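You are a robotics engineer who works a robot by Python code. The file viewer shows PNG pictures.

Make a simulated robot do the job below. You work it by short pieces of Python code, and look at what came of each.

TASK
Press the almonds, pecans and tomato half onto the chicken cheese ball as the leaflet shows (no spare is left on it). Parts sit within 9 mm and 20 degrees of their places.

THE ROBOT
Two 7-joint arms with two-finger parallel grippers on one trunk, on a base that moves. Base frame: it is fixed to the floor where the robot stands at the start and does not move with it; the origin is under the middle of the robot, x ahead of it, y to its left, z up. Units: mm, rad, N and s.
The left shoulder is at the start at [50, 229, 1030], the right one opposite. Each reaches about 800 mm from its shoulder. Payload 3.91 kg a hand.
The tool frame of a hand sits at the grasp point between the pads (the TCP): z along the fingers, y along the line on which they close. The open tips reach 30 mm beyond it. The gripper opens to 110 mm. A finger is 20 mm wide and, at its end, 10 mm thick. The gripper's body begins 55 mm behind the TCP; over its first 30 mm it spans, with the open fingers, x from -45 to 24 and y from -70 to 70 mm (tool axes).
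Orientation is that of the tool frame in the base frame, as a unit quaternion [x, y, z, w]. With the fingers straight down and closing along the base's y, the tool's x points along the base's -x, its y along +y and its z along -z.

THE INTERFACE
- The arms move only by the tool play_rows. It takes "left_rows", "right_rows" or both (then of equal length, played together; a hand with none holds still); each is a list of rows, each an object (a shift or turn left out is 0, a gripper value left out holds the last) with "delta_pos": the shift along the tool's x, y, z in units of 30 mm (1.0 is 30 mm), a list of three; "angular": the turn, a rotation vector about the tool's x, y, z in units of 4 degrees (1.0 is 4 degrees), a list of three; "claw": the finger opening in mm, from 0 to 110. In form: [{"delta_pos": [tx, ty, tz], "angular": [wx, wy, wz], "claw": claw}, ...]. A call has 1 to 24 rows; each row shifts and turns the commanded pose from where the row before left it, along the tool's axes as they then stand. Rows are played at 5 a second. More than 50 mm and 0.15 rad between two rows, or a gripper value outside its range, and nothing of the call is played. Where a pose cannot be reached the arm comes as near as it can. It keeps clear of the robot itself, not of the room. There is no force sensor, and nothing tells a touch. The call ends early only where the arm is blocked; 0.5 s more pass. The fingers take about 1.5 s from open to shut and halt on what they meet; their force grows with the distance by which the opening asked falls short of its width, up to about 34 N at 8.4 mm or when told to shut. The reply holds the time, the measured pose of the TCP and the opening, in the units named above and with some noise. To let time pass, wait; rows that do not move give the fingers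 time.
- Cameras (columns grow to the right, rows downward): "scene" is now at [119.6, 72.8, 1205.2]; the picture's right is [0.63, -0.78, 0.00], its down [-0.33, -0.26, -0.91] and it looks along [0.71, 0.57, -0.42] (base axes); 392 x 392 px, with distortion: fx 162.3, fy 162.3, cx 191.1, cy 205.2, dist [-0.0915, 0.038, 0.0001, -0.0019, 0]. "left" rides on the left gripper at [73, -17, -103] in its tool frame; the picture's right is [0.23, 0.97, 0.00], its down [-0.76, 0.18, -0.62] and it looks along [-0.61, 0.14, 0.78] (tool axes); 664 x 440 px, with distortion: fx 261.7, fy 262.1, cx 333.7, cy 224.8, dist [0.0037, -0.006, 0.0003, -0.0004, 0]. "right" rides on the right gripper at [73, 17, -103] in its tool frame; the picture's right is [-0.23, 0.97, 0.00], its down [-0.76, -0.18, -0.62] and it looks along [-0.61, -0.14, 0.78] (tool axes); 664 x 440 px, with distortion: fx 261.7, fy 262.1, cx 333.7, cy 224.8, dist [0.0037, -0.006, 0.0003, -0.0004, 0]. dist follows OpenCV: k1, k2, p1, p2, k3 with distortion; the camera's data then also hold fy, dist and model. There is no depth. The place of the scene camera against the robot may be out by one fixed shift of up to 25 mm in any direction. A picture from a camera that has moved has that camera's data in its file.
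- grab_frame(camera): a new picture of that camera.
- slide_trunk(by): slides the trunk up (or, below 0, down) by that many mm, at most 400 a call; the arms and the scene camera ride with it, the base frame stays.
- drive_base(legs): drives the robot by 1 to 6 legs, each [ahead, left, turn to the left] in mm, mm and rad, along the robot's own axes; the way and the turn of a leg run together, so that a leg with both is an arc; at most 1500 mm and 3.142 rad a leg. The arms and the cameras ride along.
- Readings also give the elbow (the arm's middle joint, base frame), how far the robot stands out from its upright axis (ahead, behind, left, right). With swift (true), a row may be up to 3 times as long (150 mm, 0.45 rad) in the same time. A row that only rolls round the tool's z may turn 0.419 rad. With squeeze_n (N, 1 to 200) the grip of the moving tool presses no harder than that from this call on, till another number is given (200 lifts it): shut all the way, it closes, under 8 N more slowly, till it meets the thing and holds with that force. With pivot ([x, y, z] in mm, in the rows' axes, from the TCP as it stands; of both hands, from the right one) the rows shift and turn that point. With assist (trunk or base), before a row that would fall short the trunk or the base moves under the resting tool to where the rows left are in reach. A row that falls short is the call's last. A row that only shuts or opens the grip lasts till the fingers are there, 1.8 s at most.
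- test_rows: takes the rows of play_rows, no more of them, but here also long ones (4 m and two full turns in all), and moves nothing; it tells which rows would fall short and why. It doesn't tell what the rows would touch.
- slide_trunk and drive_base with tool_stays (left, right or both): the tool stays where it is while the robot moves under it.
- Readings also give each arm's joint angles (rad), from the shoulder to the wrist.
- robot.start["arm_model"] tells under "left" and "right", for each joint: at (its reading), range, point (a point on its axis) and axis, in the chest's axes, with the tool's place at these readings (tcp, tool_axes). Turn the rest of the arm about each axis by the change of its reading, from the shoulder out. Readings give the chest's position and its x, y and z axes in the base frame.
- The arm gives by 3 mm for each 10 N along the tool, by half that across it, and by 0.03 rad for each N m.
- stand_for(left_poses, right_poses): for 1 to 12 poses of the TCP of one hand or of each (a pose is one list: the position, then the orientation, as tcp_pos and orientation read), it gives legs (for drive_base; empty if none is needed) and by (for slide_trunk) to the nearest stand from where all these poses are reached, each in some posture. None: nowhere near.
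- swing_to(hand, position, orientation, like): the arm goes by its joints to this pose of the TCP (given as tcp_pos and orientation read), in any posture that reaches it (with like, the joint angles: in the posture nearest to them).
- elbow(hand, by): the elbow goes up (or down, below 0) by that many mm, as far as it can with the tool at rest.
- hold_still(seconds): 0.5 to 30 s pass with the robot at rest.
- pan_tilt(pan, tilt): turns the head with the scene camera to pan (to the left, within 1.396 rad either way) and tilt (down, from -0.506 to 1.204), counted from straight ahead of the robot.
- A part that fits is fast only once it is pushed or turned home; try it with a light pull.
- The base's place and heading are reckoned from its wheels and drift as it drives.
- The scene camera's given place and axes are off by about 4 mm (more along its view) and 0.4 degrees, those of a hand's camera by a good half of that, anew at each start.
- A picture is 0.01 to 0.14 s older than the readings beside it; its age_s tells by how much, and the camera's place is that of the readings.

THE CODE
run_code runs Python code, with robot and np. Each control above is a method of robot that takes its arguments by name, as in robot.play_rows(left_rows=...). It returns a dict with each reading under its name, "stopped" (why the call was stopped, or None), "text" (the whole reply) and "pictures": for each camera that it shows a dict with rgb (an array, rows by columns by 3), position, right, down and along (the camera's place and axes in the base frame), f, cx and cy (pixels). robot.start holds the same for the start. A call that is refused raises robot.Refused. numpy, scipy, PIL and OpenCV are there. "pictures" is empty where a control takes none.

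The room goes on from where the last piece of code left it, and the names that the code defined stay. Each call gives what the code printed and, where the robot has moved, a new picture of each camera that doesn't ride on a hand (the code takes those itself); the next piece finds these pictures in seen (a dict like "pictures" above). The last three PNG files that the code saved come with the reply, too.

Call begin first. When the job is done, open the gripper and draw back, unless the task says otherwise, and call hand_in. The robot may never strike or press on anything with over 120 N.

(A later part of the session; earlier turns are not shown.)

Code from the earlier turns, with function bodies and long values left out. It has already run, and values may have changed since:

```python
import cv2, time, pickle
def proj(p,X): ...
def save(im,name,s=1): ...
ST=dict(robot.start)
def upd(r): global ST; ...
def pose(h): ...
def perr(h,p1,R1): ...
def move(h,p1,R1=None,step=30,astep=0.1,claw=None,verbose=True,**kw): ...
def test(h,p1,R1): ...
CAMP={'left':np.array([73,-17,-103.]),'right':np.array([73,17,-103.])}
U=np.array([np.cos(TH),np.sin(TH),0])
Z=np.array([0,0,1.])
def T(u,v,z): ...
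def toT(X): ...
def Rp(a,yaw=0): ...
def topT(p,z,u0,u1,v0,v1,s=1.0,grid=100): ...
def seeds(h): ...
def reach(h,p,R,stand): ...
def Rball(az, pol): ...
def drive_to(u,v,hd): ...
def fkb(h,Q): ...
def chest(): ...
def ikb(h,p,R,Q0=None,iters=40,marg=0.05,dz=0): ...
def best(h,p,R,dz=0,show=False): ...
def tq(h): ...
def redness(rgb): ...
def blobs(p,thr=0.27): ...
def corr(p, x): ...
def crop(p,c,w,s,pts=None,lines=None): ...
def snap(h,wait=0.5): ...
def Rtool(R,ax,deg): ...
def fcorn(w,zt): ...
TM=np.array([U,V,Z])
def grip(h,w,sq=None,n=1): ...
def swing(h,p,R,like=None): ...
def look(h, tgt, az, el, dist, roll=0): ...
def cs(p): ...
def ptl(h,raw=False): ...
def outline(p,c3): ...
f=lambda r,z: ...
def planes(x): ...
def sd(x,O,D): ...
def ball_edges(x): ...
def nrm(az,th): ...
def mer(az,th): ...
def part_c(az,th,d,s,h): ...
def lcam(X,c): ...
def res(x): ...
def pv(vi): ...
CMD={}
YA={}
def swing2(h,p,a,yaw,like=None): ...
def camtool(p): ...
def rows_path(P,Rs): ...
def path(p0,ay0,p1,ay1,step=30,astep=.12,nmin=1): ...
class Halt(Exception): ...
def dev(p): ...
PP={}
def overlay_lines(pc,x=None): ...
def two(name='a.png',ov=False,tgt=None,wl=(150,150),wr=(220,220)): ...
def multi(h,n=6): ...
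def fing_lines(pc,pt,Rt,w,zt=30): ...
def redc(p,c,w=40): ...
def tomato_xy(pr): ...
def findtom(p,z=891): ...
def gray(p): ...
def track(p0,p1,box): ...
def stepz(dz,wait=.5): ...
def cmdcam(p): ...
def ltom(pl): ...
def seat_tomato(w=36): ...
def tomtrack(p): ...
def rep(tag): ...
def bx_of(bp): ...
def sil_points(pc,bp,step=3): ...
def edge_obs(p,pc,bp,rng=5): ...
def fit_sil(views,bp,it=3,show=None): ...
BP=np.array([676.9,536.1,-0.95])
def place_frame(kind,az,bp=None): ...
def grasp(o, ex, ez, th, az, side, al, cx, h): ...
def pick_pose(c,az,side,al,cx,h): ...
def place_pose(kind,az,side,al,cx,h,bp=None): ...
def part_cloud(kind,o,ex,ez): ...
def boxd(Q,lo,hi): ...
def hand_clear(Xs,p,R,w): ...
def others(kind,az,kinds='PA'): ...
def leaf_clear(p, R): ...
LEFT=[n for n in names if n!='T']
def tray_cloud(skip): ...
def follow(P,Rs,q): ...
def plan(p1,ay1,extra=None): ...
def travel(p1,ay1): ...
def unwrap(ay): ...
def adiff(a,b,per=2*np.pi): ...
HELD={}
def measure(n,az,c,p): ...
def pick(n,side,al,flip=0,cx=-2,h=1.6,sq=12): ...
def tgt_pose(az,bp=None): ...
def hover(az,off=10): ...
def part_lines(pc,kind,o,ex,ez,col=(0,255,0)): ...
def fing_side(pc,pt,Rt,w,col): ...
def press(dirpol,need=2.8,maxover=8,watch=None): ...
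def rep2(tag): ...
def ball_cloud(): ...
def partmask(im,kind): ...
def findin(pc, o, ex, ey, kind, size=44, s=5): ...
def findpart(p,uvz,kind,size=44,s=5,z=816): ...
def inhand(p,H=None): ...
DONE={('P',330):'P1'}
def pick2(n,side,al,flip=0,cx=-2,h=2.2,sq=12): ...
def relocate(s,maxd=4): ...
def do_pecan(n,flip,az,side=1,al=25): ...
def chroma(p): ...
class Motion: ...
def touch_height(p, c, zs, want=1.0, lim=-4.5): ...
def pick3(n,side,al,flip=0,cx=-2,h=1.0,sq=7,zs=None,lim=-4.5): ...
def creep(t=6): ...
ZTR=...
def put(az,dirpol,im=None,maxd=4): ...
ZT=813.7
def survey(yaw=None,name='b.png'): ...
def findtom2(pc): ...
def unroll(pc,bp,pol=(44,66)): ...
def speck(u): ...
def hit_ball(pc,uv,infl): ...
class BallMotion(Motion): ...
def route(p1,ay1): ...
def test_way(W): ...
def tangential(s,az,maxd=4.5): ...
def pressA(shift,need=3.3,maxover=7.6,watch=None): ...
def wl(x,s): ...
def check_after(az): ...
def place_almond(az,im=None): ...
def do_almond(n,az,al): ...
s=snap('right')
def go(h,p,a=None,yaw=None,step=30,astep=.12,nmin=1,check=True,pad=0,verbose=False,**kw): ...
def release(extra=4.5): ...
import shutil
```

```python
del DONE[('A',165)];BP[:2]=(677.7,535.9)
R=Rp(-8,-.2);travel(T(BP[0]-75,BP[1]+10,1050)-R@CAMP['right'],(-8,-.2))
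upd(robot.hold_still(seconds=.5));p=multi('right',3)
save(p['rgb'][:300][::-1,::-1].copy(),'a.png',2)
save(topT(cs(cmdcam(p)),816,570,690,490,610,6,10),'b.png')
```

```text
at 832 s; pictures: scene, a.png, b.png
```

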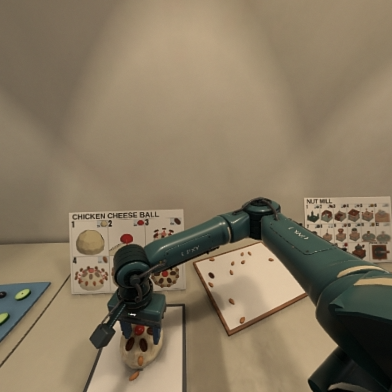

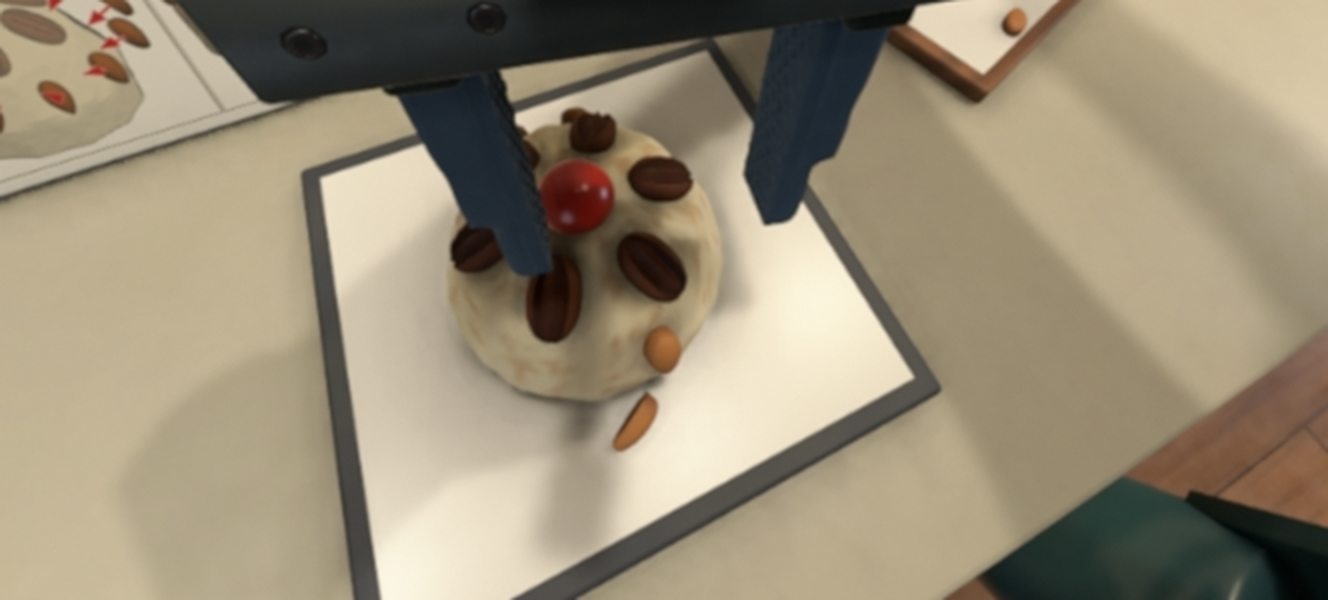

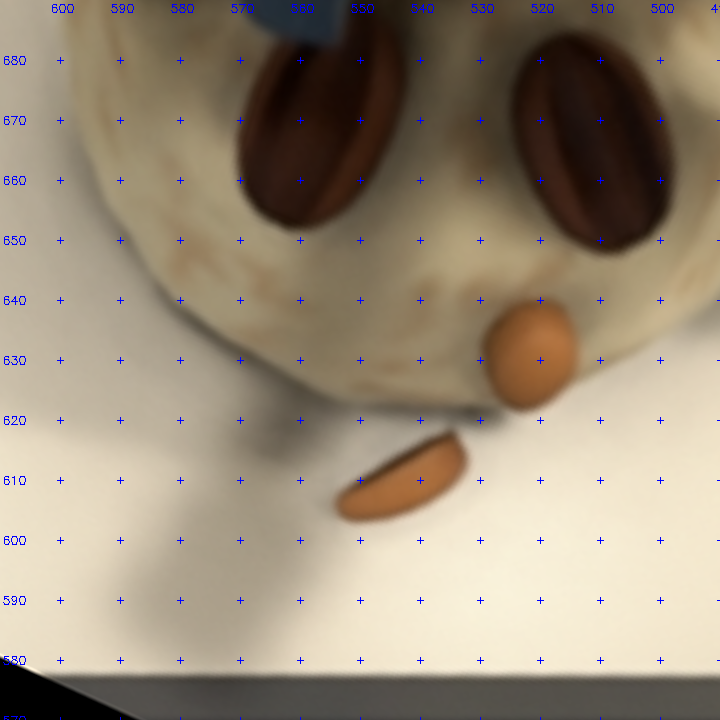

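```python
r=findpart(cmdcam(p),(610,543),'A',size=30,z=819);print(r['c'],np.degrees(r['az']),r['L'],r['W']);save(r['im'],'a.png',2)
def obstacles():
    return np.concatenate([ball_cloud()]+[part_cloud(k,*place_frame(k,a)[:3]) for k,a in DONE])
Ob=obstacles()
def rod_pose(u_in,v_face,al,h):
    # shut fingers leaning to the robot; u_in: inner lower edge, v_face: the left face
    a_=np.radians(al);low=T(u_in-20*np.cos(a_),v_face-10.5,ZT+h);w=np.cos(a_)*U+np.sin(a_)*Z;zt=np.sin(a_)*U-np.cos(a_)*Z
    return low+10*w-30*zt,(al,0.)
for al in (12,16,20):
    p0_,ay=rod_pose(618.5,528,al,1.5);R=Rp(*ay);dd=T(np.cos(np.radians(120)),np.sin(np.radians(120)),0)
    print(al,[round(hand_clear(Ob,p0_+dd*s_,R,0),1) for s_ in(0,10,20,30)],[round(hand_clear(Ob,p0_-R[:,2]*s_,R,0),1) for s_ in(10,30,60)],best('right',p0_,R)[1])
    W=[(p0_-R[:,2]*90,unwrap(ay)),(p0_,unwrap(ay)),(p0_+dd*32,unwrap(ay)),(p0_+dd*32+30*Z,unwrap(ay))];print(toT(W[0][0]),test_way(W))
print(tq('right'),YA)
```

```text
[609.561 542.359] 117.78297848148445 22.28141459145732 8.335374481024402
12 [np.float64(5.1), np.float64(10.0), np.float64(15.0), np.float64(20.0)] [np.float64(5.6), np.float64(7.7), np.float64(24.6)] 0.4584316410929903
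[583.769 517.5   934.657] (4, 'every row is in reach')
16 [np.float64(5.0), np.float64(10.0), np.float64(15.0), np.float64(20.0)] [np.float64(6.0), np.float64(9.8), np.float64(27.9)] 0.45165264681686823
[575.811 517.5   933.308] (5, 'every row is in reach')
20 [np.float64(4.9), np.float64(9.8), np.float64(14.7), np.float64(19.7)] [np.float64(6.6), np.float64(11.8), np.float64(31.1)] 0.41844646933260066
[568.061 517.5   931.383] (5, 'every row is in reach')
[657.3 516.7 939.5] {'right': (np.float64(-8.0), np.float64(-0.20000000000000018))}
at 832 s; pictures: scene, a.png
```

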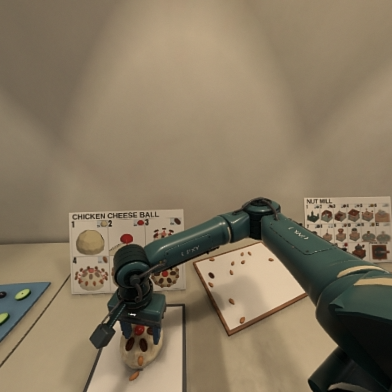

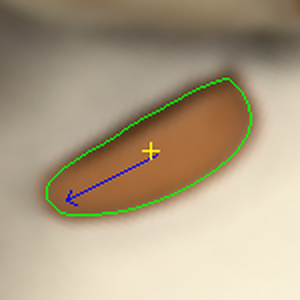

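```python
go('right',CMD['right'][0]+25*Z);grip('right',0,sq=8)
p0_,ay=rod_pose(617.3,528,12,1.3);ay=unwrap(ay);R=Rp(*ay)
go('right',p0_-R[:,2]*115,*ay,step=25);go('right',p0_-R[:,2]*50,step=15)
s=snap('right');r_=fit_sil([(s,cs(cmdcam(s)))],BP);print(r_,dev(s))
r=findpart(cmdcam(s),(609.5,542.4),'A',size=30,z=819);print(r['c'],np.degrees(r['az']))
if np.linalg.norm(r['c']-(609.5,542.4))>2.5: save(s['rgb'],'a.png',2);raise Halt('check')
go('right',p0_-R[:,2]*6,step=8);go('right',p0_,step=3);sA=snap('right');print(dev(sA))
dd=T(np.cos(np.radians(118)),np.sin(np.radians(118)),0)
go('right',p0_+dd*18,step=2);sB=snap('right')
r=findpart(cmdcam(sB),(603,555),'A',size=40,z=819);print(r['c'],np.degrees(r['az']),r['L'],r['W'])
save(np.hstack([crop(q,(345,185),(130,130),3.3)[::-1,::-1] for q in (s,sA,sB)]),'a.png')
```

```text
(array([674.944, 537.236,  -0.95 ]), [24], np.float64(0.56), np.float64(-0.07)) (array([ 2.07, -0.67,  0.94]), array([ 0.04, -0.13, -0.05]))
[608.081 543.438] 126.5156390006579
(array([0.37, 0.72, 2.08]), array([ 0.01, -0.1 ,  0.02]))
[601.608 552.304] 145.34720972184314 21.947182972813827 14.800016552887286
at 846 s; pictures: scene, a.png
```

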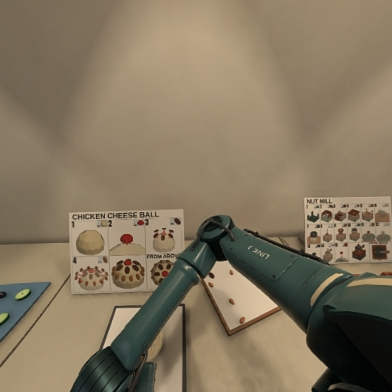

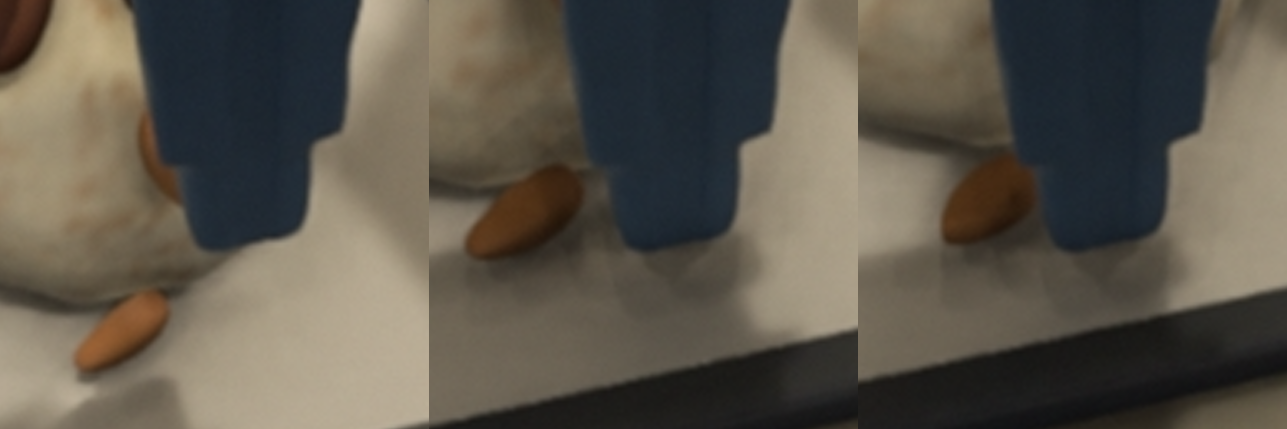

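```python
def lookdown(c,yaw=-.2,z=1020,a=-10):
    R=Rp(a,yaw);return T(c[0],c[1],z)-R@CAMP['right'],(a,yaw)
p1=CMD['right'][0];go('right',p1-3*dd,step=3);go('right',p1-3*dd-CMD['right'][1][:,2]*110,step=15)
grip('right',70)
q,ay=lookdown((598,556),z=1050,a=-5);print(toT(q));go('right',q,*unwrap(ay))
upd(robot.hold_still(seconds=.5));p=multi('right',4)
save(topT(cs(cmdcam(p)),816,570,690,500,620,6,10),'b.png')
r=findpart(cmdcam(p),(603,555),'A',size=40,z=816.5);print(r['c'],np.degrees(r['az']),r['L'],r['W'],fit_sil([(p,cs(cmdcam(p)))],BP))
```

```text
[657.097 526.675 941.03 ]
[604.619 552.026] 132.245501915335 21.72800370676967 11.82635403676806 (array([674.857, 537.626,  -0.95 ]), [78], np.float64(0.51), np.float64(-0.75))
at 851 s; pictures: scene, b.png
```

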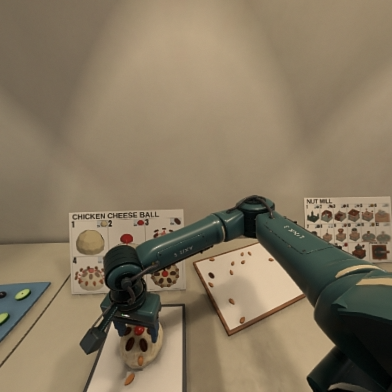

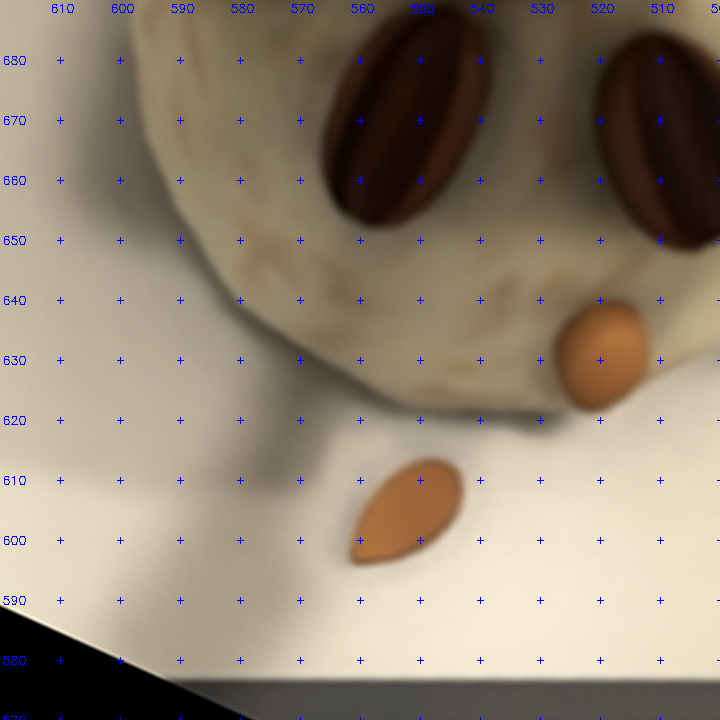

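```python
PP['A7']=r;LPARK=pose('left')
go('right',T(720,440,1000),step=30)
tg=T(605,552,816);p_,R=look('left',tg,100,17,230);print(toT(p_),toT(p_+R@CAMP['left']),test('left',p_,R),hand_clear(Ob,p_,R,110))
move('left',p_,R,step=25);upd(robot.hold_still(seconds=.5));pl=multi('left',5)
save(np.hstack([crop(pl,proj(cs(pl),tg),(50,50),12)[::-1,::-1],crop(pl,proj(cs(pl),T(655,545,845)),(200,200),3)[::-1,::-1]]),'a.png')
```

```text
[596.689 644.962 889.994] [566.806 768.609 883.245] every row is in reach 42.26116284902419
left at [386.1, 793.7, 889.8] err (array([ 1.9,  3.5, -0.2]), 0.58) open 109.9 t 855.1
at 856 s; pictures: scene, a.png
```

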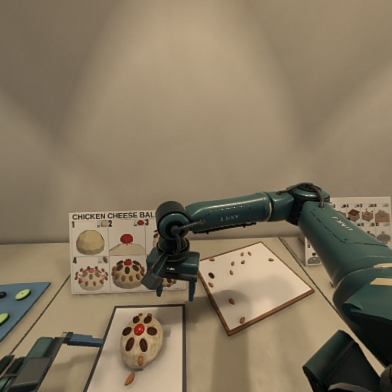

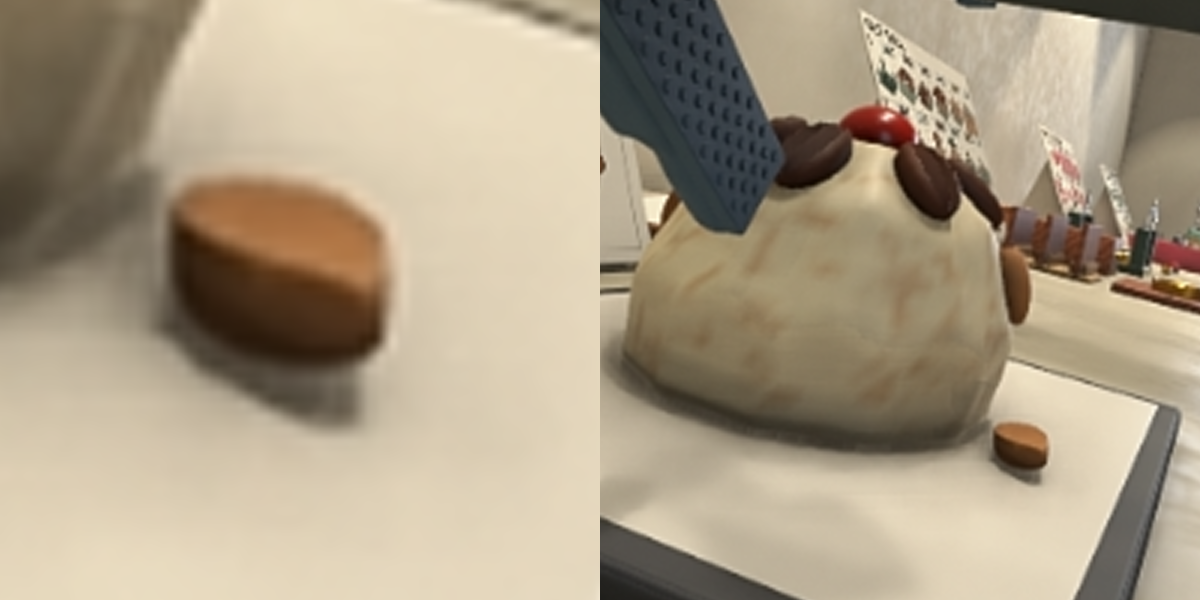

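```python
move('left',*LPARK,step=30)
grip('right',0,sq=8)
p0_,ay=rod_pose(615,537,12,1.3);ay=unwrap(ay);R=Rp(*ay);dd=T(np.cos(np.radians(97)),np.sin(np.radians(97)),0)
print([round(hand_clear(Ob,p0_+dd*s_,R,0),1) for s_ in(0,10,20,30)])
go('right',T(640,500,985),*ay,step=30)
go('right',p0_-R[:,2]*115,step=25);go('right',p0_-R[:,2]*6,step=12);go('right',p0_,step=3);sA=snap('right');print(dev(sA))
go('right',p0_+dd*22,step=2);sB=snap('right');go('right',p0_+dd*46,step=2);sC=snap('right')
p1=CMD['right'][0];go('right',p1-3*dd,step=3);go('right',p1-3*dd-R[:,2]*110,step=15)
save(np.hstack([crop(q,(345,185),(130,130),3.3)[::-1,::-1] for q in (sA,sB,sC)]),'a.png')
grip('right',70)
q,ay=lookdown((600,585),z=1050,a=-5);go('right',q,*unwrap(ay))
upd(robot.hold_still(seconds=.5));p=multi('right',4)
save(topT(cs(cmdcam(p)),816,570,690,510,630,6,10),'b.png')
r=findpart(cmdcam(p),(598,588),'A',size=44,z=819);print(r['c'],np.degrees(r['az']),r['L'],r['W'],fit_sil([(p,cs(cmdcam(p)))],BP),dev(p))
```

```text
left at [240.5, 971.7, 1002.1] err (array([-1.6, -3.3, -1.4]), 0.15) open 109.9 t 857.9
[np.float64(8.6), np.float64(9.8), np.float64(11.0), np.float64(12.4)]
(array([1.36, 0.38, 2.07]), array([-0.22, -0.19,  0.07]))
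[600.724 584.584] 143.36485503411242 21.164411251876015 11.761212394583723 (array([674.814, 537.793,  -0.95 ]), [77], np.float64(0.55), np.float64(-0.86)) (array([1.89, 0.38, 2.67]), array([-0.24,  0.05, -0.11]))
at 881 s; pictures: scene, a.png, b.png
```

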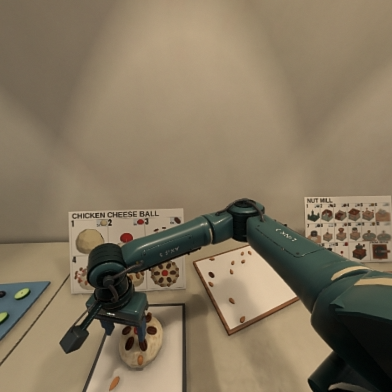

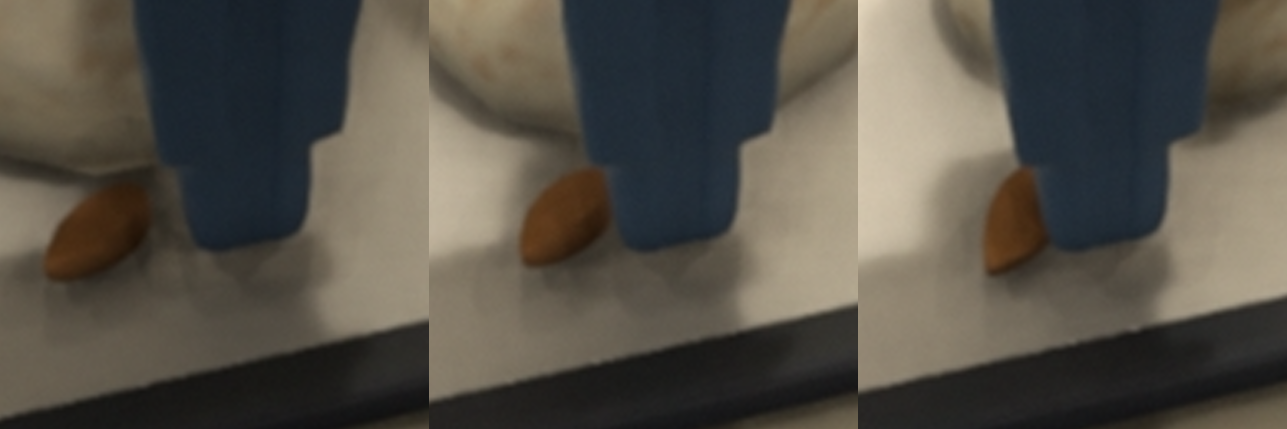

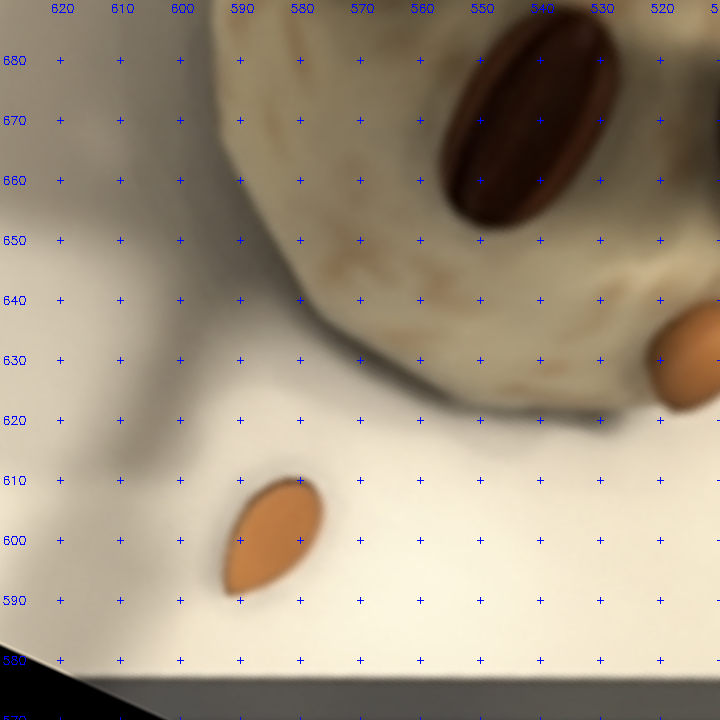

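```python
def resync():
    swing2('right',CMD['right'][0],*YA['right'],ST['right_joint angles'])
resync();p=snap('right');print(dev(p))
r=findpart(cmdcam(p),(601,585),'A',size=36,z=819);c=r['c'];az=r['az'];print(c,np.degrees(az))
pp,ay=pick_pose(c,az,1,0,-11,2.0);R=Rp(*ay);print('clear',hand_clear(Ob,pp,R,26),hand_clear(Ob,pp+30*Z,R,26),best('right',pp,R)[1])
grip('right',26,sq=6);travel(pp+25*Z,ay)
s=snap('right');r=findpart(cmdcam(s),c,'A',size=36,z=819);print(r['c'],np.degrees(r['az']),r['L'],r['W'])
c=(c+r['c'])/2;pp,_=pick_pose(c,az,1,0,-11,2.0)
go('right',pp+6*Z,step=10);go('right',pp,step=3);s1=snap('right');print(grip('right',0,sq=6));s2=snap('right')
go('right',pp+30*Z,step=8);s3=snap('right');print(ST['right_opening'])
save(np.hstack([crop(q,(337,185),(80,80),4)[::-1,::-1] for q in (s,s1,s2,s3)]),'a.png')
for c_ in((840,110),(870,130),(820,60)):
  for az_ in (90,110,70,45):
    a1=np.radians(az_);o1=pick_pose(c_,a1,1,52,-4,1);o2=pick_pose(c_,a1+np.pi,-1,55,0,2);o3=pick_pose(c_,a1,-1,55,0,2)
    print(c_,az_,[round(float(best('right',o[0],Rp(*o[1]))[1]),2) for o in(o1,o2,o3)],[round(leaf_clear(o[0],Rp(*o[1]))) for o in(o1,o2,o3)],[round(hand_clear(tray_cloud('A7'),o[0],Rp(*o[1]),30)) for o in(o1,o2,o3)])
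```

```text
right swung to [659.3 555.8 942.2] err (array([0.2, 0.2, 1.2]), 0.35) [1.391, 0.316, -1.627, 1.902, -1.702, 1.466, -0.949] t 881.5
(array([ 0.5 , -0.47, -0.47]), array([-0.2 ,  0.01, -0.15]))
[602.342 584.52 ] 143.64896118166507
clear 18.144844972644666 23.016344604049888 0.5128868877698513
[603.103 586.079] 139.59417600202883 24.670474122706494 12.868267757838014
12.1
12.1
(840, 110) 90 [0.86, 0.29, 0.86] [326, 88, 340] [46, 45, 52]
(840, 110) 110 [0.59, 0.28, 0.55] [313, 121, 313] [28, 38, 45]
(840, 110) 70 [0.69, 0.28, 0.96] [332, 78, 341] [81, 34, 79]
(840, 110) 45 [0.41, 0.24, 0.76] [330, 117, 308] [101, 43, 98]
(870, 130) 90 [0.88, 0.31, 0.85] [302, 58, 320] [24, 31, 38]
(870, 130) 110 [0.56, 0.31, 0.51] [290, 94, 293] [31, 30, 48]
(870, 130) 70 [0.85, 0.28, 1.03] [307, 56, 313] [51, 35, 53]
(870, 130) 45 [0.49, 0.23, 0.8] [304, 97, 278] [66, 30, 63]
(820, 60) 90 [0.73, 0.29, 0.74] [378, 140, 391] [82, 67, 80]
(820, 60) 110 [0.5, 0.3, 0.45] [365, 174, 363] [46, 77, 52]
(820, 60) 70 [0.59, 0.3, 0.94] [385, 131, 394] [106, 60, 105]
(820, 60) 45 [0.56, 0.26, 0.84] [383, 167, 360] [108, 53, 106]
at 894 s; pictures: scene, a.png
```

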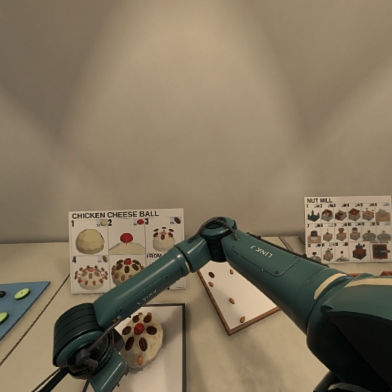

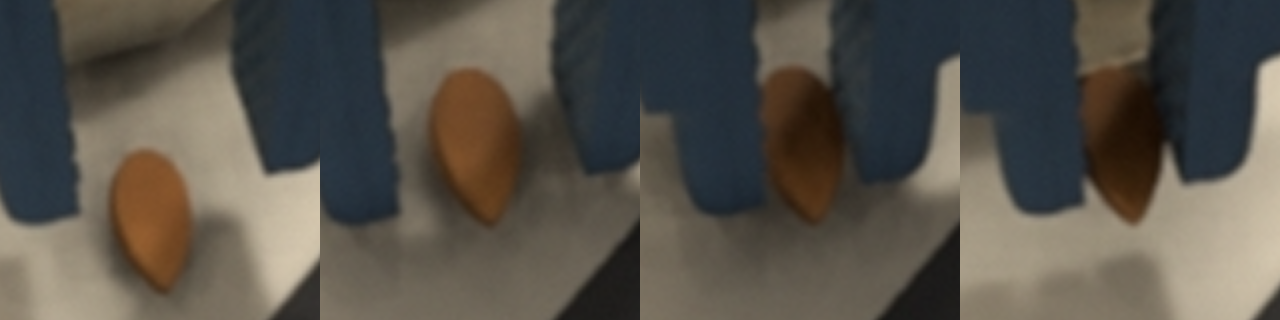

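```python
pp,ay=pick_pose((848,105),np.radians(70),1,0,-11,2.3)
go('right',CMD['right'][0]+60*Z,step=15)
travel(pp+20*Z,ay);print(ST['right_opening']);go('right',pp+4*Z,step=8);go('right',pp,step=2)
grip('right',26);go('right',pp+40*Z,step=10);grip('right',42)
al=52;pp,ay=pick_pose((848,105),np.radians(70),1,al,-6,1.3);ay=unwrap(ay)
go('right',pp+40*Z,*ay);go('right',pp+22*Z,step=10)
s=snap('right');r=findpart(cmdcam(s),(848,105),'A',size=40,z=819.5);print(r['c'],np.degrees(r['az']),r['L'],r['W'],dev(s))
save(np.hstack([crop(s,(337,190),(110,110),4)[::-1,::-1],cv2.resize(r['im'],(440,440))]),'a.png')
```

```text
12.1
[847.712 105.907] 70.69980450652592 21.822003184883123 12.600666021611449 (array([-0.9 , -0.6 , -1.58]), array([ 0.2 , -0.22,  0.02]))
at 910 s; pictures: scene, a.png
```

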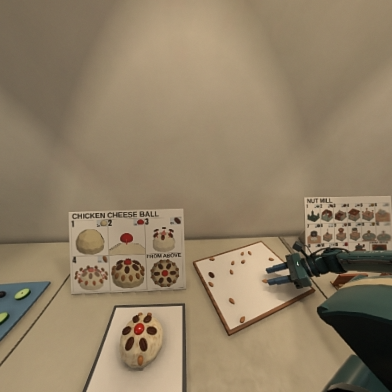

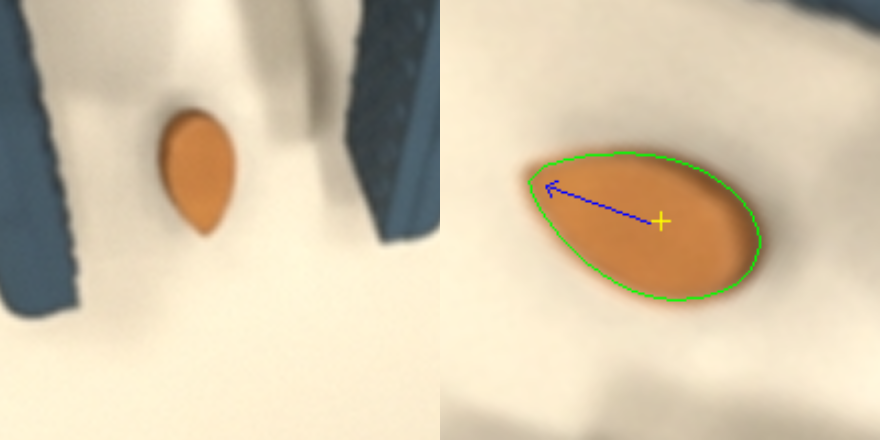

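```python
c=r['c'];az=r['az'];pp,ay=pick_pose(c,az,1,52,-4,1.2);ay=unwrap(ay);R1=Rp(*ay)
grip('right',25);go('right',pp+6*Z,*ay,step=8);go('right',pp,step=3);print(grip('right',0,sq=6));s1=snap('right')
go('right',pp+45*Z,step=10);print(ST['right_opening'])
ex=T(np.cos(az),np.sin(az),0);o=T(*c,ZT)
prof=np.array([(-10,7.5),(12.3,7.5),(12.6,5),(11,3),(5,.8),(-1,0),(-7,1.5),(-10,4.5)])
At=(o+np.outer(prof[:,0],ex)+np.outer(prof[:,1],Z)-pp)@R1
for b2 in (54,56,58):
    R2=Rp(b2,az);A=At@R2.T;corn=np.array([[10,0,30],[-10,0,30]])@R2.T;hs=np.array([[92,17,-95],[94,17,-120],[75,17,-88]])@R2.T
    z0=A[:,2].min();print(b2,'corner above almond end',(corn[:,2]-z0).round(1),'housing',(hs[:,2]-z0).round(1),'body',((np.array([[24,0,-55]])@R2.T)[:,2]-z0).round(1))
```

```text
12.9
12.9
54 corner above almond end [ 1.2 17.4] housing [ 8.4 21.4 18. ] body [39.9]
56 corner above almond end [ 0.9 17.4] housing [ 2.8 15.1 13. ] body [36.8]
58 corner above almond end [ 0.5 17.5] housing [-2.8  8.8  7.9] body [33.7]
at 916 s; pictures: scene
```

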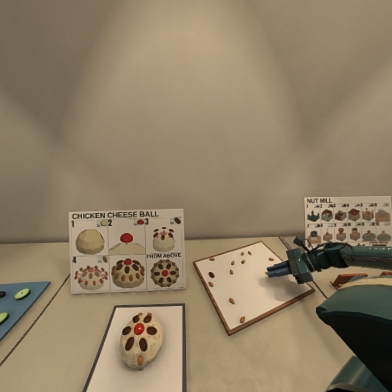

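```python
b2=55;R2=Rp(b2,az);A=At@R2.T;i=np.argmin(A[:,2]);pd=T(832,128,ZT+1.5)-A[i]
ay2=(b2,YA['right'][1]-np.pi);q_,m_=follow(*[x[1:] for x in path(CMD['right'][0],YA['right'],pd+70*Z,ay2,60,.25)],ST['right_joint angles'])
if q_ is None: ay2=(b2,YA['right'][1]+np.pi)
print(ay2,ST['right_joint angles'],test_way([(T(840,110,900),(0,YA['right'][1])),(T(840,110,900),(0,ay2[1])),(pd+45*Z,ay2),(pd,ay2)]))
go('right',T(840,110,900),0);go('right',T(840,110,900),0,ay2[1]);go('right',pd+45*Z,*ay2);s0=snap('right');print(dev(s0),ST['right_opening'])
go('right',pd+8*Z,step=10);go('right',pd,step=2);s1=snap('right');print(dev(s1))
grip('right',30);s2=snap('right',1)
go('right',pd+50*Z,step=10);s3=snap('right')
save(np.hstack([crop(q,(337,170),(130,130),2.5)[::-1,::-1] for q in (s0,s1,s2,s3)]),'a.png')
```

```text
(55, np.float64(-5.049240938024385)) [1.239, 1.731, -2.0, 1.539, -0.175, 0.799, -2.032] (14, 'every row is in reach')
(array([-0.09,  0.74, -1.51]), array([ 0.42,  0.03, -0.07])) 12.9
(array([-1.12, -1.43,  0.75]), array([0.26, 0.06, 0.01]))
at 934 s; pictures: scene, a.png
```

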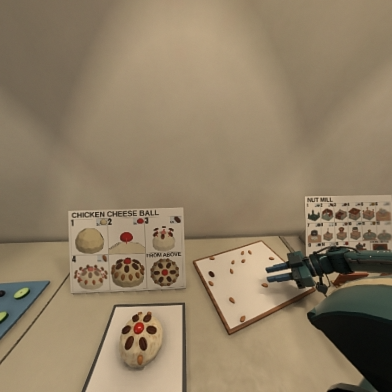

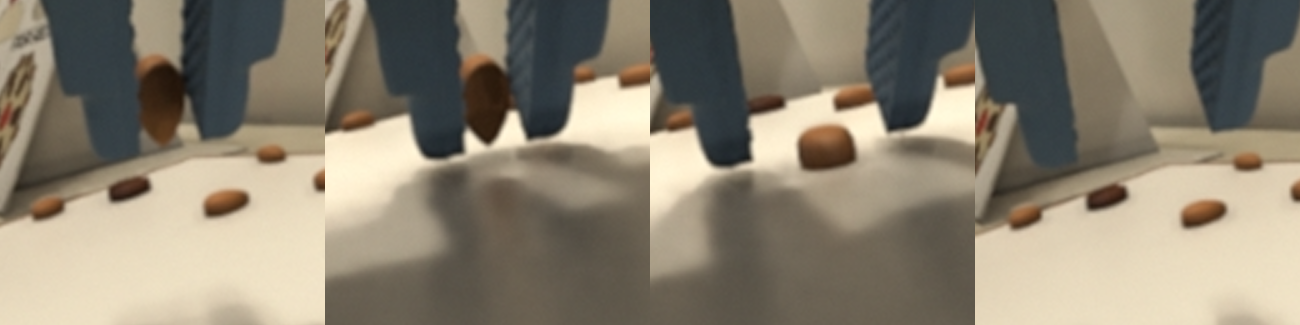

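```python
go('right',T(840,110,910),0);go('right',T(840,110,910),0,YA['right'][1]+np.pi);grip('right',60)
q,ay=lookdown((828,120),yaw=YA['right'][1],z=985,a=-20);go('right',q,*ay);resync()
upd(robot.hold_still(seconds=.5));p=multi('right',4)
r=findpart(cmdcam(p),(828,118),'A',size=50,z=816.5);print(r['c'],np.degrees(r['az']),r['L'],r['W'],r['skew'],dev(p))
PP['A7']=r;LEFT.append('A7')
save(np.hstack([crop(p,proj(cs(p),T(*r['c'],816)),(70,70),6)[::-1,::-1],cv2.resize(r['im'],(420,420))]),'b.png')
```

```text
right swung to [801.3  95.  863.5] err (array([0.1, 0.9, 0.3]), 0.23) [0.623, 1.789, -1.34, 1.888, -1.223, 0.609, -0.984] t 943.9
[828.535 116.068] 72.69908167015616 22.585505481858902 11.992374715393506 0.13304218083276145 (array([ 0.37, -0.52, -0.55]), array([ 0.06, -0.03,  0.21]))
at 944 s; pictures: scene, b.png
```

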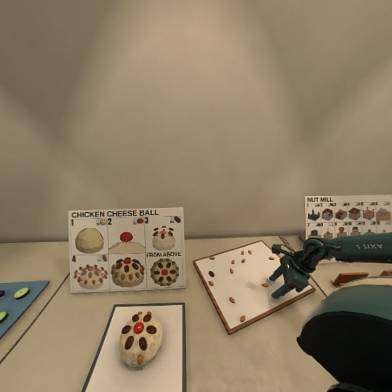

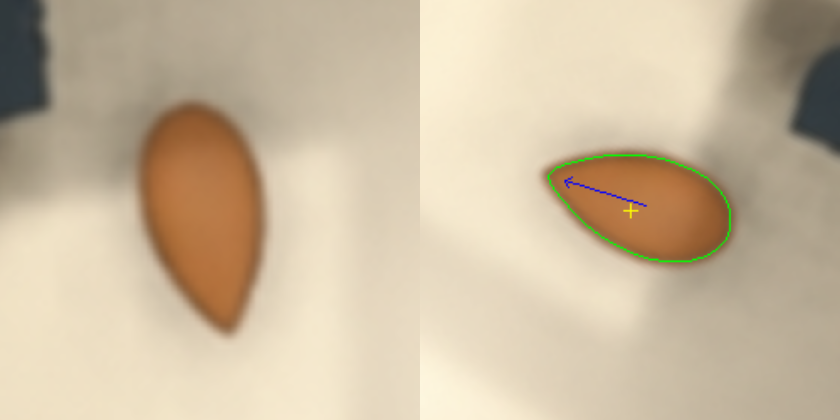

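```python
def pressA(shift,need=3.2,maxover=7.6):
    az=HELD['az'];bp=BP.copy();bp[:2]+=shift
    p,ay=tgt_pose(az,bp);ay=unwrap(ay);o,ex,ez,th,a=place_frame('A',az,bp);ey=np.cross(ez,ex)
    go('right',p+5.2*ez,*ay,step=3);grip('right',0,sq=12);upd(robot.hold_still(seconds=.5));s0=multi('right',4)
    M=BallMotion(s0);t=np.zeros(3);x=5.2;lg=[]
    while True:
        x-=1.3;go('right',p+x*ez,check=False);upd(robot.hold_still(seconds=.5));s=multi('right',4)
        t=M(s,t-ez*.7);over=(5.2-x)+t@ez;lg.append((round(x,1),round(float(over),1),round(float(t@ex),1),round(float(t@ey),1)))
        if (over>=need and x<=-1.2) or x<=-maxover+1.3: break
    upd(robot.hold_still(seconds=1));s=multi('right',4);t2=M(s,t);d=dev(s)[0]@TM
    print('  press (aim, past contact, down-slope, side)',lg,'creep',round(float((t-t2)@ez),2),'open',ST['right_opening'],'lag n/down/side',np.round([d@ez,d@ex,d@ey],1))
    HELD.update(p=p,ez=ez,over=over,M=M,t=t2,ex=ex,ey=ey);return s
def present(s,az,bp):
    o,ex,ez,th,a=place_frame('A',az,bp);r=findin(cs(cmdcam(s)),o+3.5*ez,ex,np.cross(ez,ex),'A',size=32)
    return r
def place_almond(az,im=None):
    s=hover(az)
    if ST['right_opening']<HELD['w']-1.2: raise Halt('slipped')
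    sh=tangential(s,az)
    s1=pressA(sh);s2,s3=release(4.5)
    d=HELD['M'](s2,HELD['t'])-HELD['t'];print('  on release the hand moved n/down/side',np.round([d@HELD['ez'],d@HELD['ex'],d@HELD['ey']],1))
    row=np.hstack([crop(q,(337,180),(107,107),3)[:320,:320][::-1,::-1] for q in (s,s1,s2,s3)])
    save(row if im is None else np.vstack([im,row]),'a.png')
    bp=BP.copy();bp[:2]+=sh;r=present(s3,az,bp)
    if r is None or r['area']<100 or np.linalg.norm(r['c'])>7: raise Halt('almond is not there')
    print('  almond at',r['c'].round(1),'area',round(r['area']))
    DONE[('A',az)]=HELD['n']
    save(check_after(az),'b.png');resync()
def do_almond(n,az,al):
    im=pick3(n,1,al,0,cx=-2.5,h=1.35,sq=6);place_almond(az,im)
do_almond('A7',165,42)
```

```text
A7 hover: moved [0.1 0.5] 0.6 L,W 22.4 12.0 skew 0.12 tip ok True
  low: along, across -0.3 -0.5 turn 0.0
  touch: n 3072 z [ 0.   -1.03 -2.5  -2.45 -2.37] surface at 814.3 lift [(np.float64(2.0), np.float64(1.24))]
  shut 12.0 12.0 in hand [1.1 0.7] turn -3.8 L,W 22.5 10.2 tip -4
hover 165 dev [ 0.6  -0.51 -0.33] open 12.0 q [1.431, -0.126, -1.99, 1.897, -1.997, 1.665, -0.344]
  ball fit ([26], np.float64(0.43), np.float64(0.04)) tangential -1.8 radial -2.4
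  press (aim, past contact, down-slope, side) [(3.9, 0.2, -0.4, -0.3), (2.6, -0.0, 0.1, 0.4), (1.3, 0.3, -0.4, 0.2), (0.0, 0.2, -0.3, 0.4), (-1.3, 1.4, -0.4, 0.4), (-2.6, 2.8, -0.3, 0.4), (-3.9, 4.0, -0.3, 0.4)] creep 0.05 open 11.6 lag n/down/side [ 3.3 -0.3 -0.1]
  on release the hand moved n/down/side [-1.  -0.5 -0.4]
  almond at [-1.3  0.2] area 227
  ball now [679.3 535.7] ([86], np.float64(0.44), np.float64(0.55)) moved [ 1.6 -0.2]
  pecan ring turn -0.8 [-1.7 -0.8  0.3  0.3] tomato [ 0.8 -1. ]
right swung to [681.6 517.4 966.1] err (array([0.1, 0.3, 0.1]), 0.4) [1.457, 0.466, -1.628, 2.002, -1.642, 1.461, -0.925] t 987.2
at 987 s; pictures: scene, a.png, b.png
```

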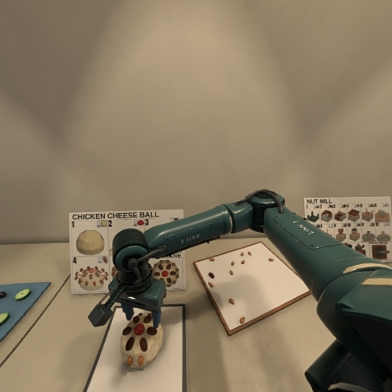

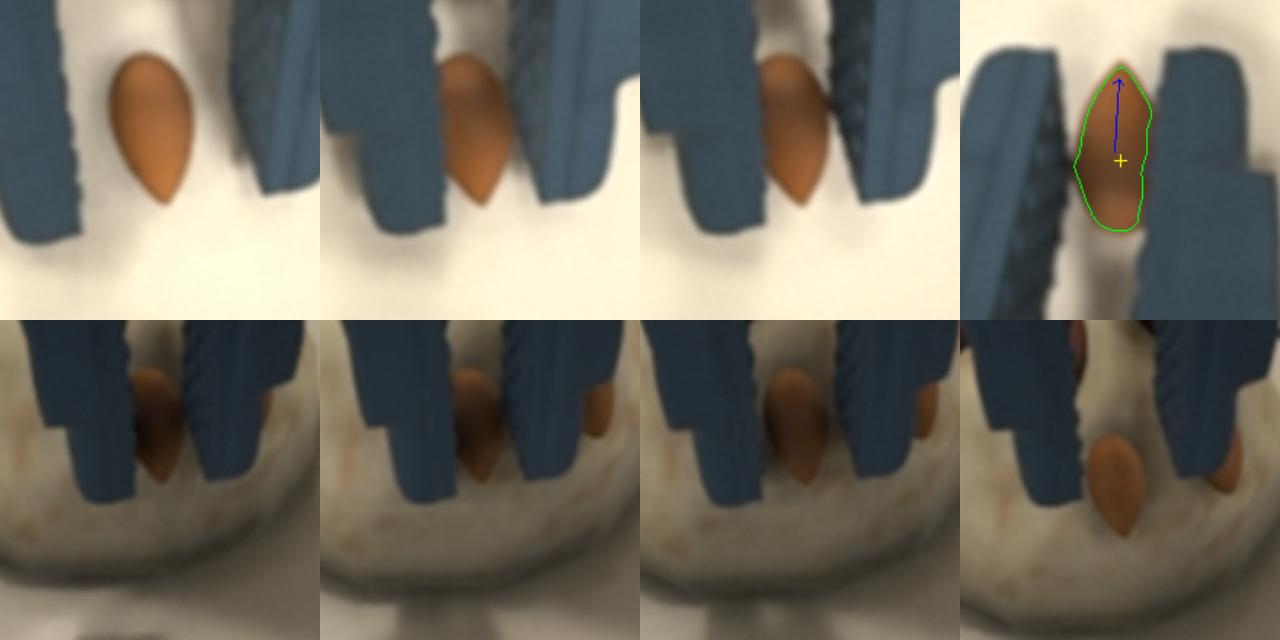

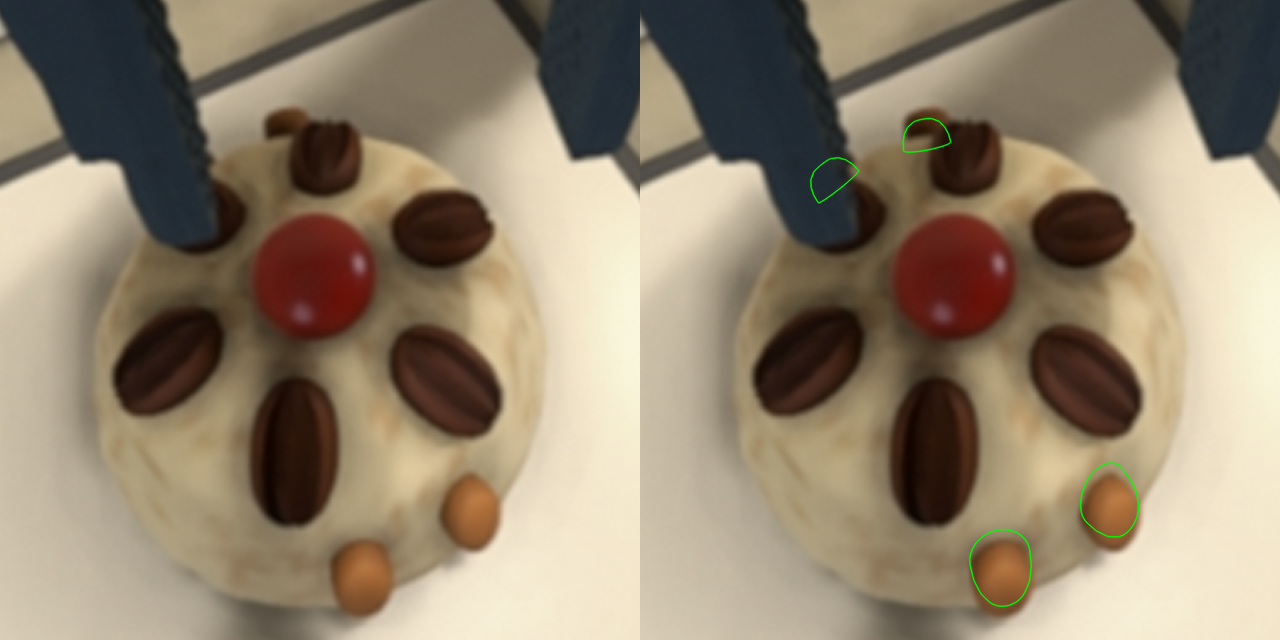

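```python
import inspect
def check_after(az):
    a0,y0=YA['right'];tip=CMD['right'][0]+CMD['right'][1][:,2]*30;t=toT(tip)
    go('right',T(t[0],t[1],ZTR),0,y0,step=25);grip('right',80)
    R=Rp(-10,y0);f=np.array([np.cos(y0),np.sin(y0)]);q=T(BP[0]-25*f[0],BP[1]-25*f[1],1080)-R@CAMP['right']
    go('right',q,-10,y0,step=30);resync();upd(robot.hold_still(seconds=.5));p=multi('right',3);pc=cs(cmdcam(p))
    r=fit_sil([(p,pc)],BP);r=fit_sil([(p,pc)],r[0]);tx=findtom2(pc)+(0,.85)
    print('  ball now',r[0][:2].round(1),r[1:],'by tomato',tx.round(1),'was',BP[:2].round(1))
    if np.linalg.norm(tx-BP[:2])>6: fit_sil([(p,pc)],BP,show='b.png');raise Halt('ball fit')
    BP[:2]=(r[0][:2]+tx)/2 if r[1][0]>25 and np.linalg.norm(r[0][:2]-tx)<2.5 else tx;offs=[]
    for a in range(30,360,60):
        o,ex,ez,th,_=place_frame('P',a)
        r=findin(pc,o+3.5*ez,ex,np.cross(ez,ex),'P',size=38)
        if r and 330<r['area']<540: offs.append(r['c'][1])
    tw=np.degrees(np.mean(offs)/33.4) if offs else 0;print('  pecan ring turn',round(tw,1),np.round(offs,1))
    if len(offs)>=4 and abs(tw+.3)>1.0: BP[2]+=(tw+.3)*.7
    L=[]
    for (k,a) in DONE:
        if k=='A': L+=part_lines(pc,k,*place_frame(k,a)[:3])
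    return np.hstack([crop(p,proj(pc,T(BP[0],BP[1],860)),(190,190),640/190,None,l)[:640,:640][::-1,::-1] for l in (None,L)])
BP[:2]=(678.6,535.7)
do_almond('A8',135,42)
```

```text
A8 hover: moved [ 0.9 -1.1] 0.7 L,W 22.5 12.5 skew 0.12 tip ok True
  low: along, across -1.0 0.0 turn 0.1
  touch: n 2600 z [ 0.   -1.47 -2.49 -3.06 -2.91] surface at 813.8 lift [(np.float64(1.4), np.float64(0.75)), (np.float64(2.0), np.float64(1.36))]
  shut 11.7 11.7 in hand [0.1 1. ] turn -5.3 L,W 22.3 9.4 tip -5
hover 135 dev [0.94 0.16 0.  ] open 11.8 q [1.41, -0.195, -1.911, 1.571, -1.791, 1.716, -0.113]
  ball fit ([43], np.float64(0.39), np.float64(0.46)) tangential -1.9 radial -0.1
  press (aim, past contact, down-slope, side) [(3.9, 0.3, 0.1, 0.0), (2.6, 0.2, -0.5, 0.1), (1.3, 0.6, -0.0, 0.1), (0.0, 2.0, -0.0, 0.0), (-1.3, 3.2, 0.1, 0.0)] creep 0.07 open 11.6 lag n/down/side [3.  0.5 0.5]
  on release the hand moved n/down/side [-1.9 -0.6  0. ]
  almond at [-0.5  0.4] area 224
right swung to [687.  503.6 965.9] err (array([0.3, 0.7, 0. ]), 0.23) [1.403, 0.583, -1.555, 2.073, -1.655, 1.415, -0.459] t 1038.7
  ball now [680.5 535.4] ([83], np.float64(0.2), np.float64(0.19)) by tomato [680.6 535.4] was [678.6 535.7]
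  pecan ring turn -0.9 [-0.7 -0.6 -0.3 -0.6]
right swung to [687.2 503.4 965.7] err (array([ 0.5,  0.5, -0.2]), 0.23) [1.375, 0.585, -1.536, 2.072, -1.674, 1.429, -0.463] t 1039.7
at 1040 s; pictures: scene, a.png, b.png
```

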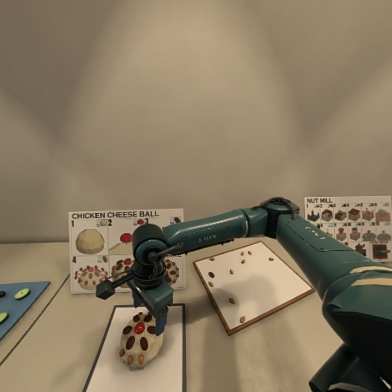

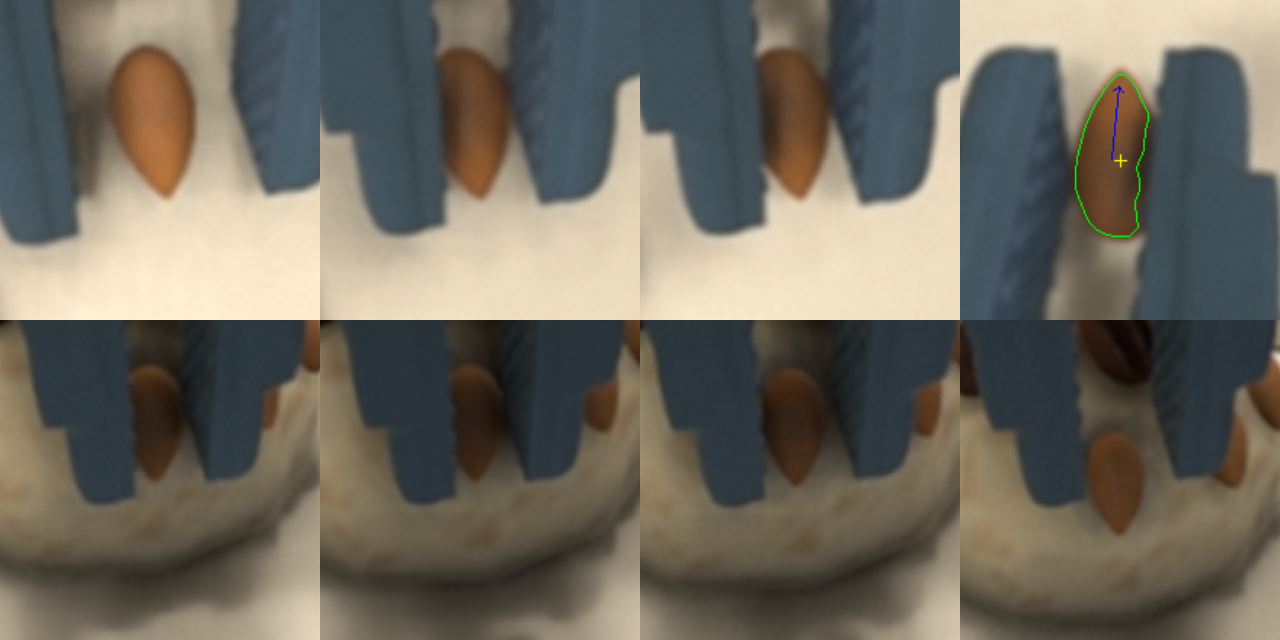

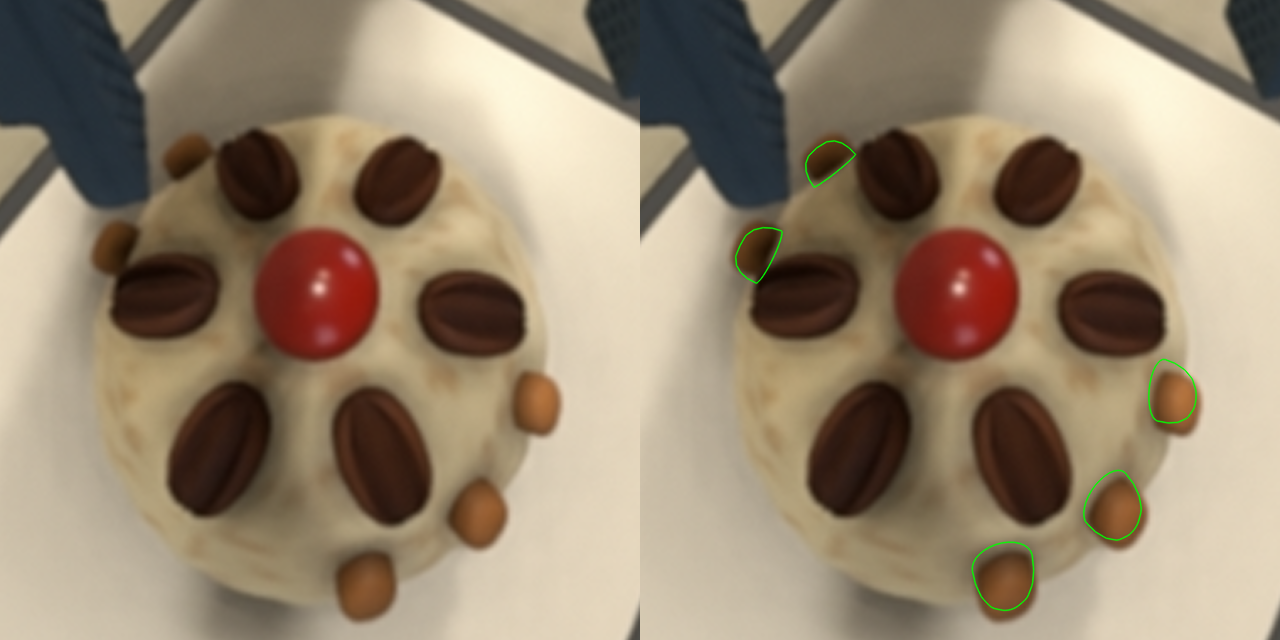

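```python
do_almond('A5',315,35)
```

```text
A5 hover: moved [1.8 0.2] 0.6 L,W 22.7 12.1 skew 0.1 tip ok True
  low: along, across 0.5 0.3 turn -1.4
  touch: n 3471 z [ 0.   -1.05 -2.54 -3.21 -3.07] surface at 813.6 lift [(np.float64(1.3), np.float64(1.84)), (np.float64(0.8), np.float64(0.91)), (np.float64(1.2), np.float64(1.02))]
  shut 11.9 11.9 in hand [-0.7  1. ] turn -3.9 L,W 23.0 9.5 tip -4
hover 315 dev [2.11 0.42 1.01] open 12.1 q [0.963, 0.794, -1.333, 1.798, -1.518, 1.155, 2.047]
  ball fit ([80], np.float64(0.6), np.float64(-0.11)) tangential -1.1 radial 0.8
  press (aim, past contact, down-slope, side) [(3.9, -0.5, 0.5, 0.0), (2.6, -0.6, -0.1, 0.0), (1.3, -1.2, 0.3, 0.1), (0.0, -0.1, 0.1, -0.5), (-1.3, 1.4, 0.1, -0.6), (-2.6, 2.6, 0.2, -0.6), (-3.9, 3.8, 0.2, -0.6)] creep 0.03 open 11.8 lag n/down/side [4.9 0.8 0. ]
  on release the hand moved n/down/side [-1.3  0.1 -0. ]
  almond at [-2.1 -0.9] area 220
right swung to [673.7 567.9 965.4] err (array([ 1.1,  0.2, -0.5]), 0.14) [1.381, 0.166, -1.557, 1.815, -1.805, 1.766, 2.845] t 1089.5
  ball now [679.8 536.3] ([90], np.float64(0.18), np.float64(0.08)) by tomato [679.8 536.3] was [680.5 535.4]
  pecan ring turn -1.5 [-0.1 -0.8 -2.2 -2.  -0.5  0.1]
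right swung to [673.8 567.8 965.4] err (array([ 1.2,  0.1, -0.5]), 0.14) [1.381, 0.166, -1.557, 1.817, -1.805, 1.766, 2.845] t 1090.4
at 1090 s; pictures: scene, a.png, b.png
```

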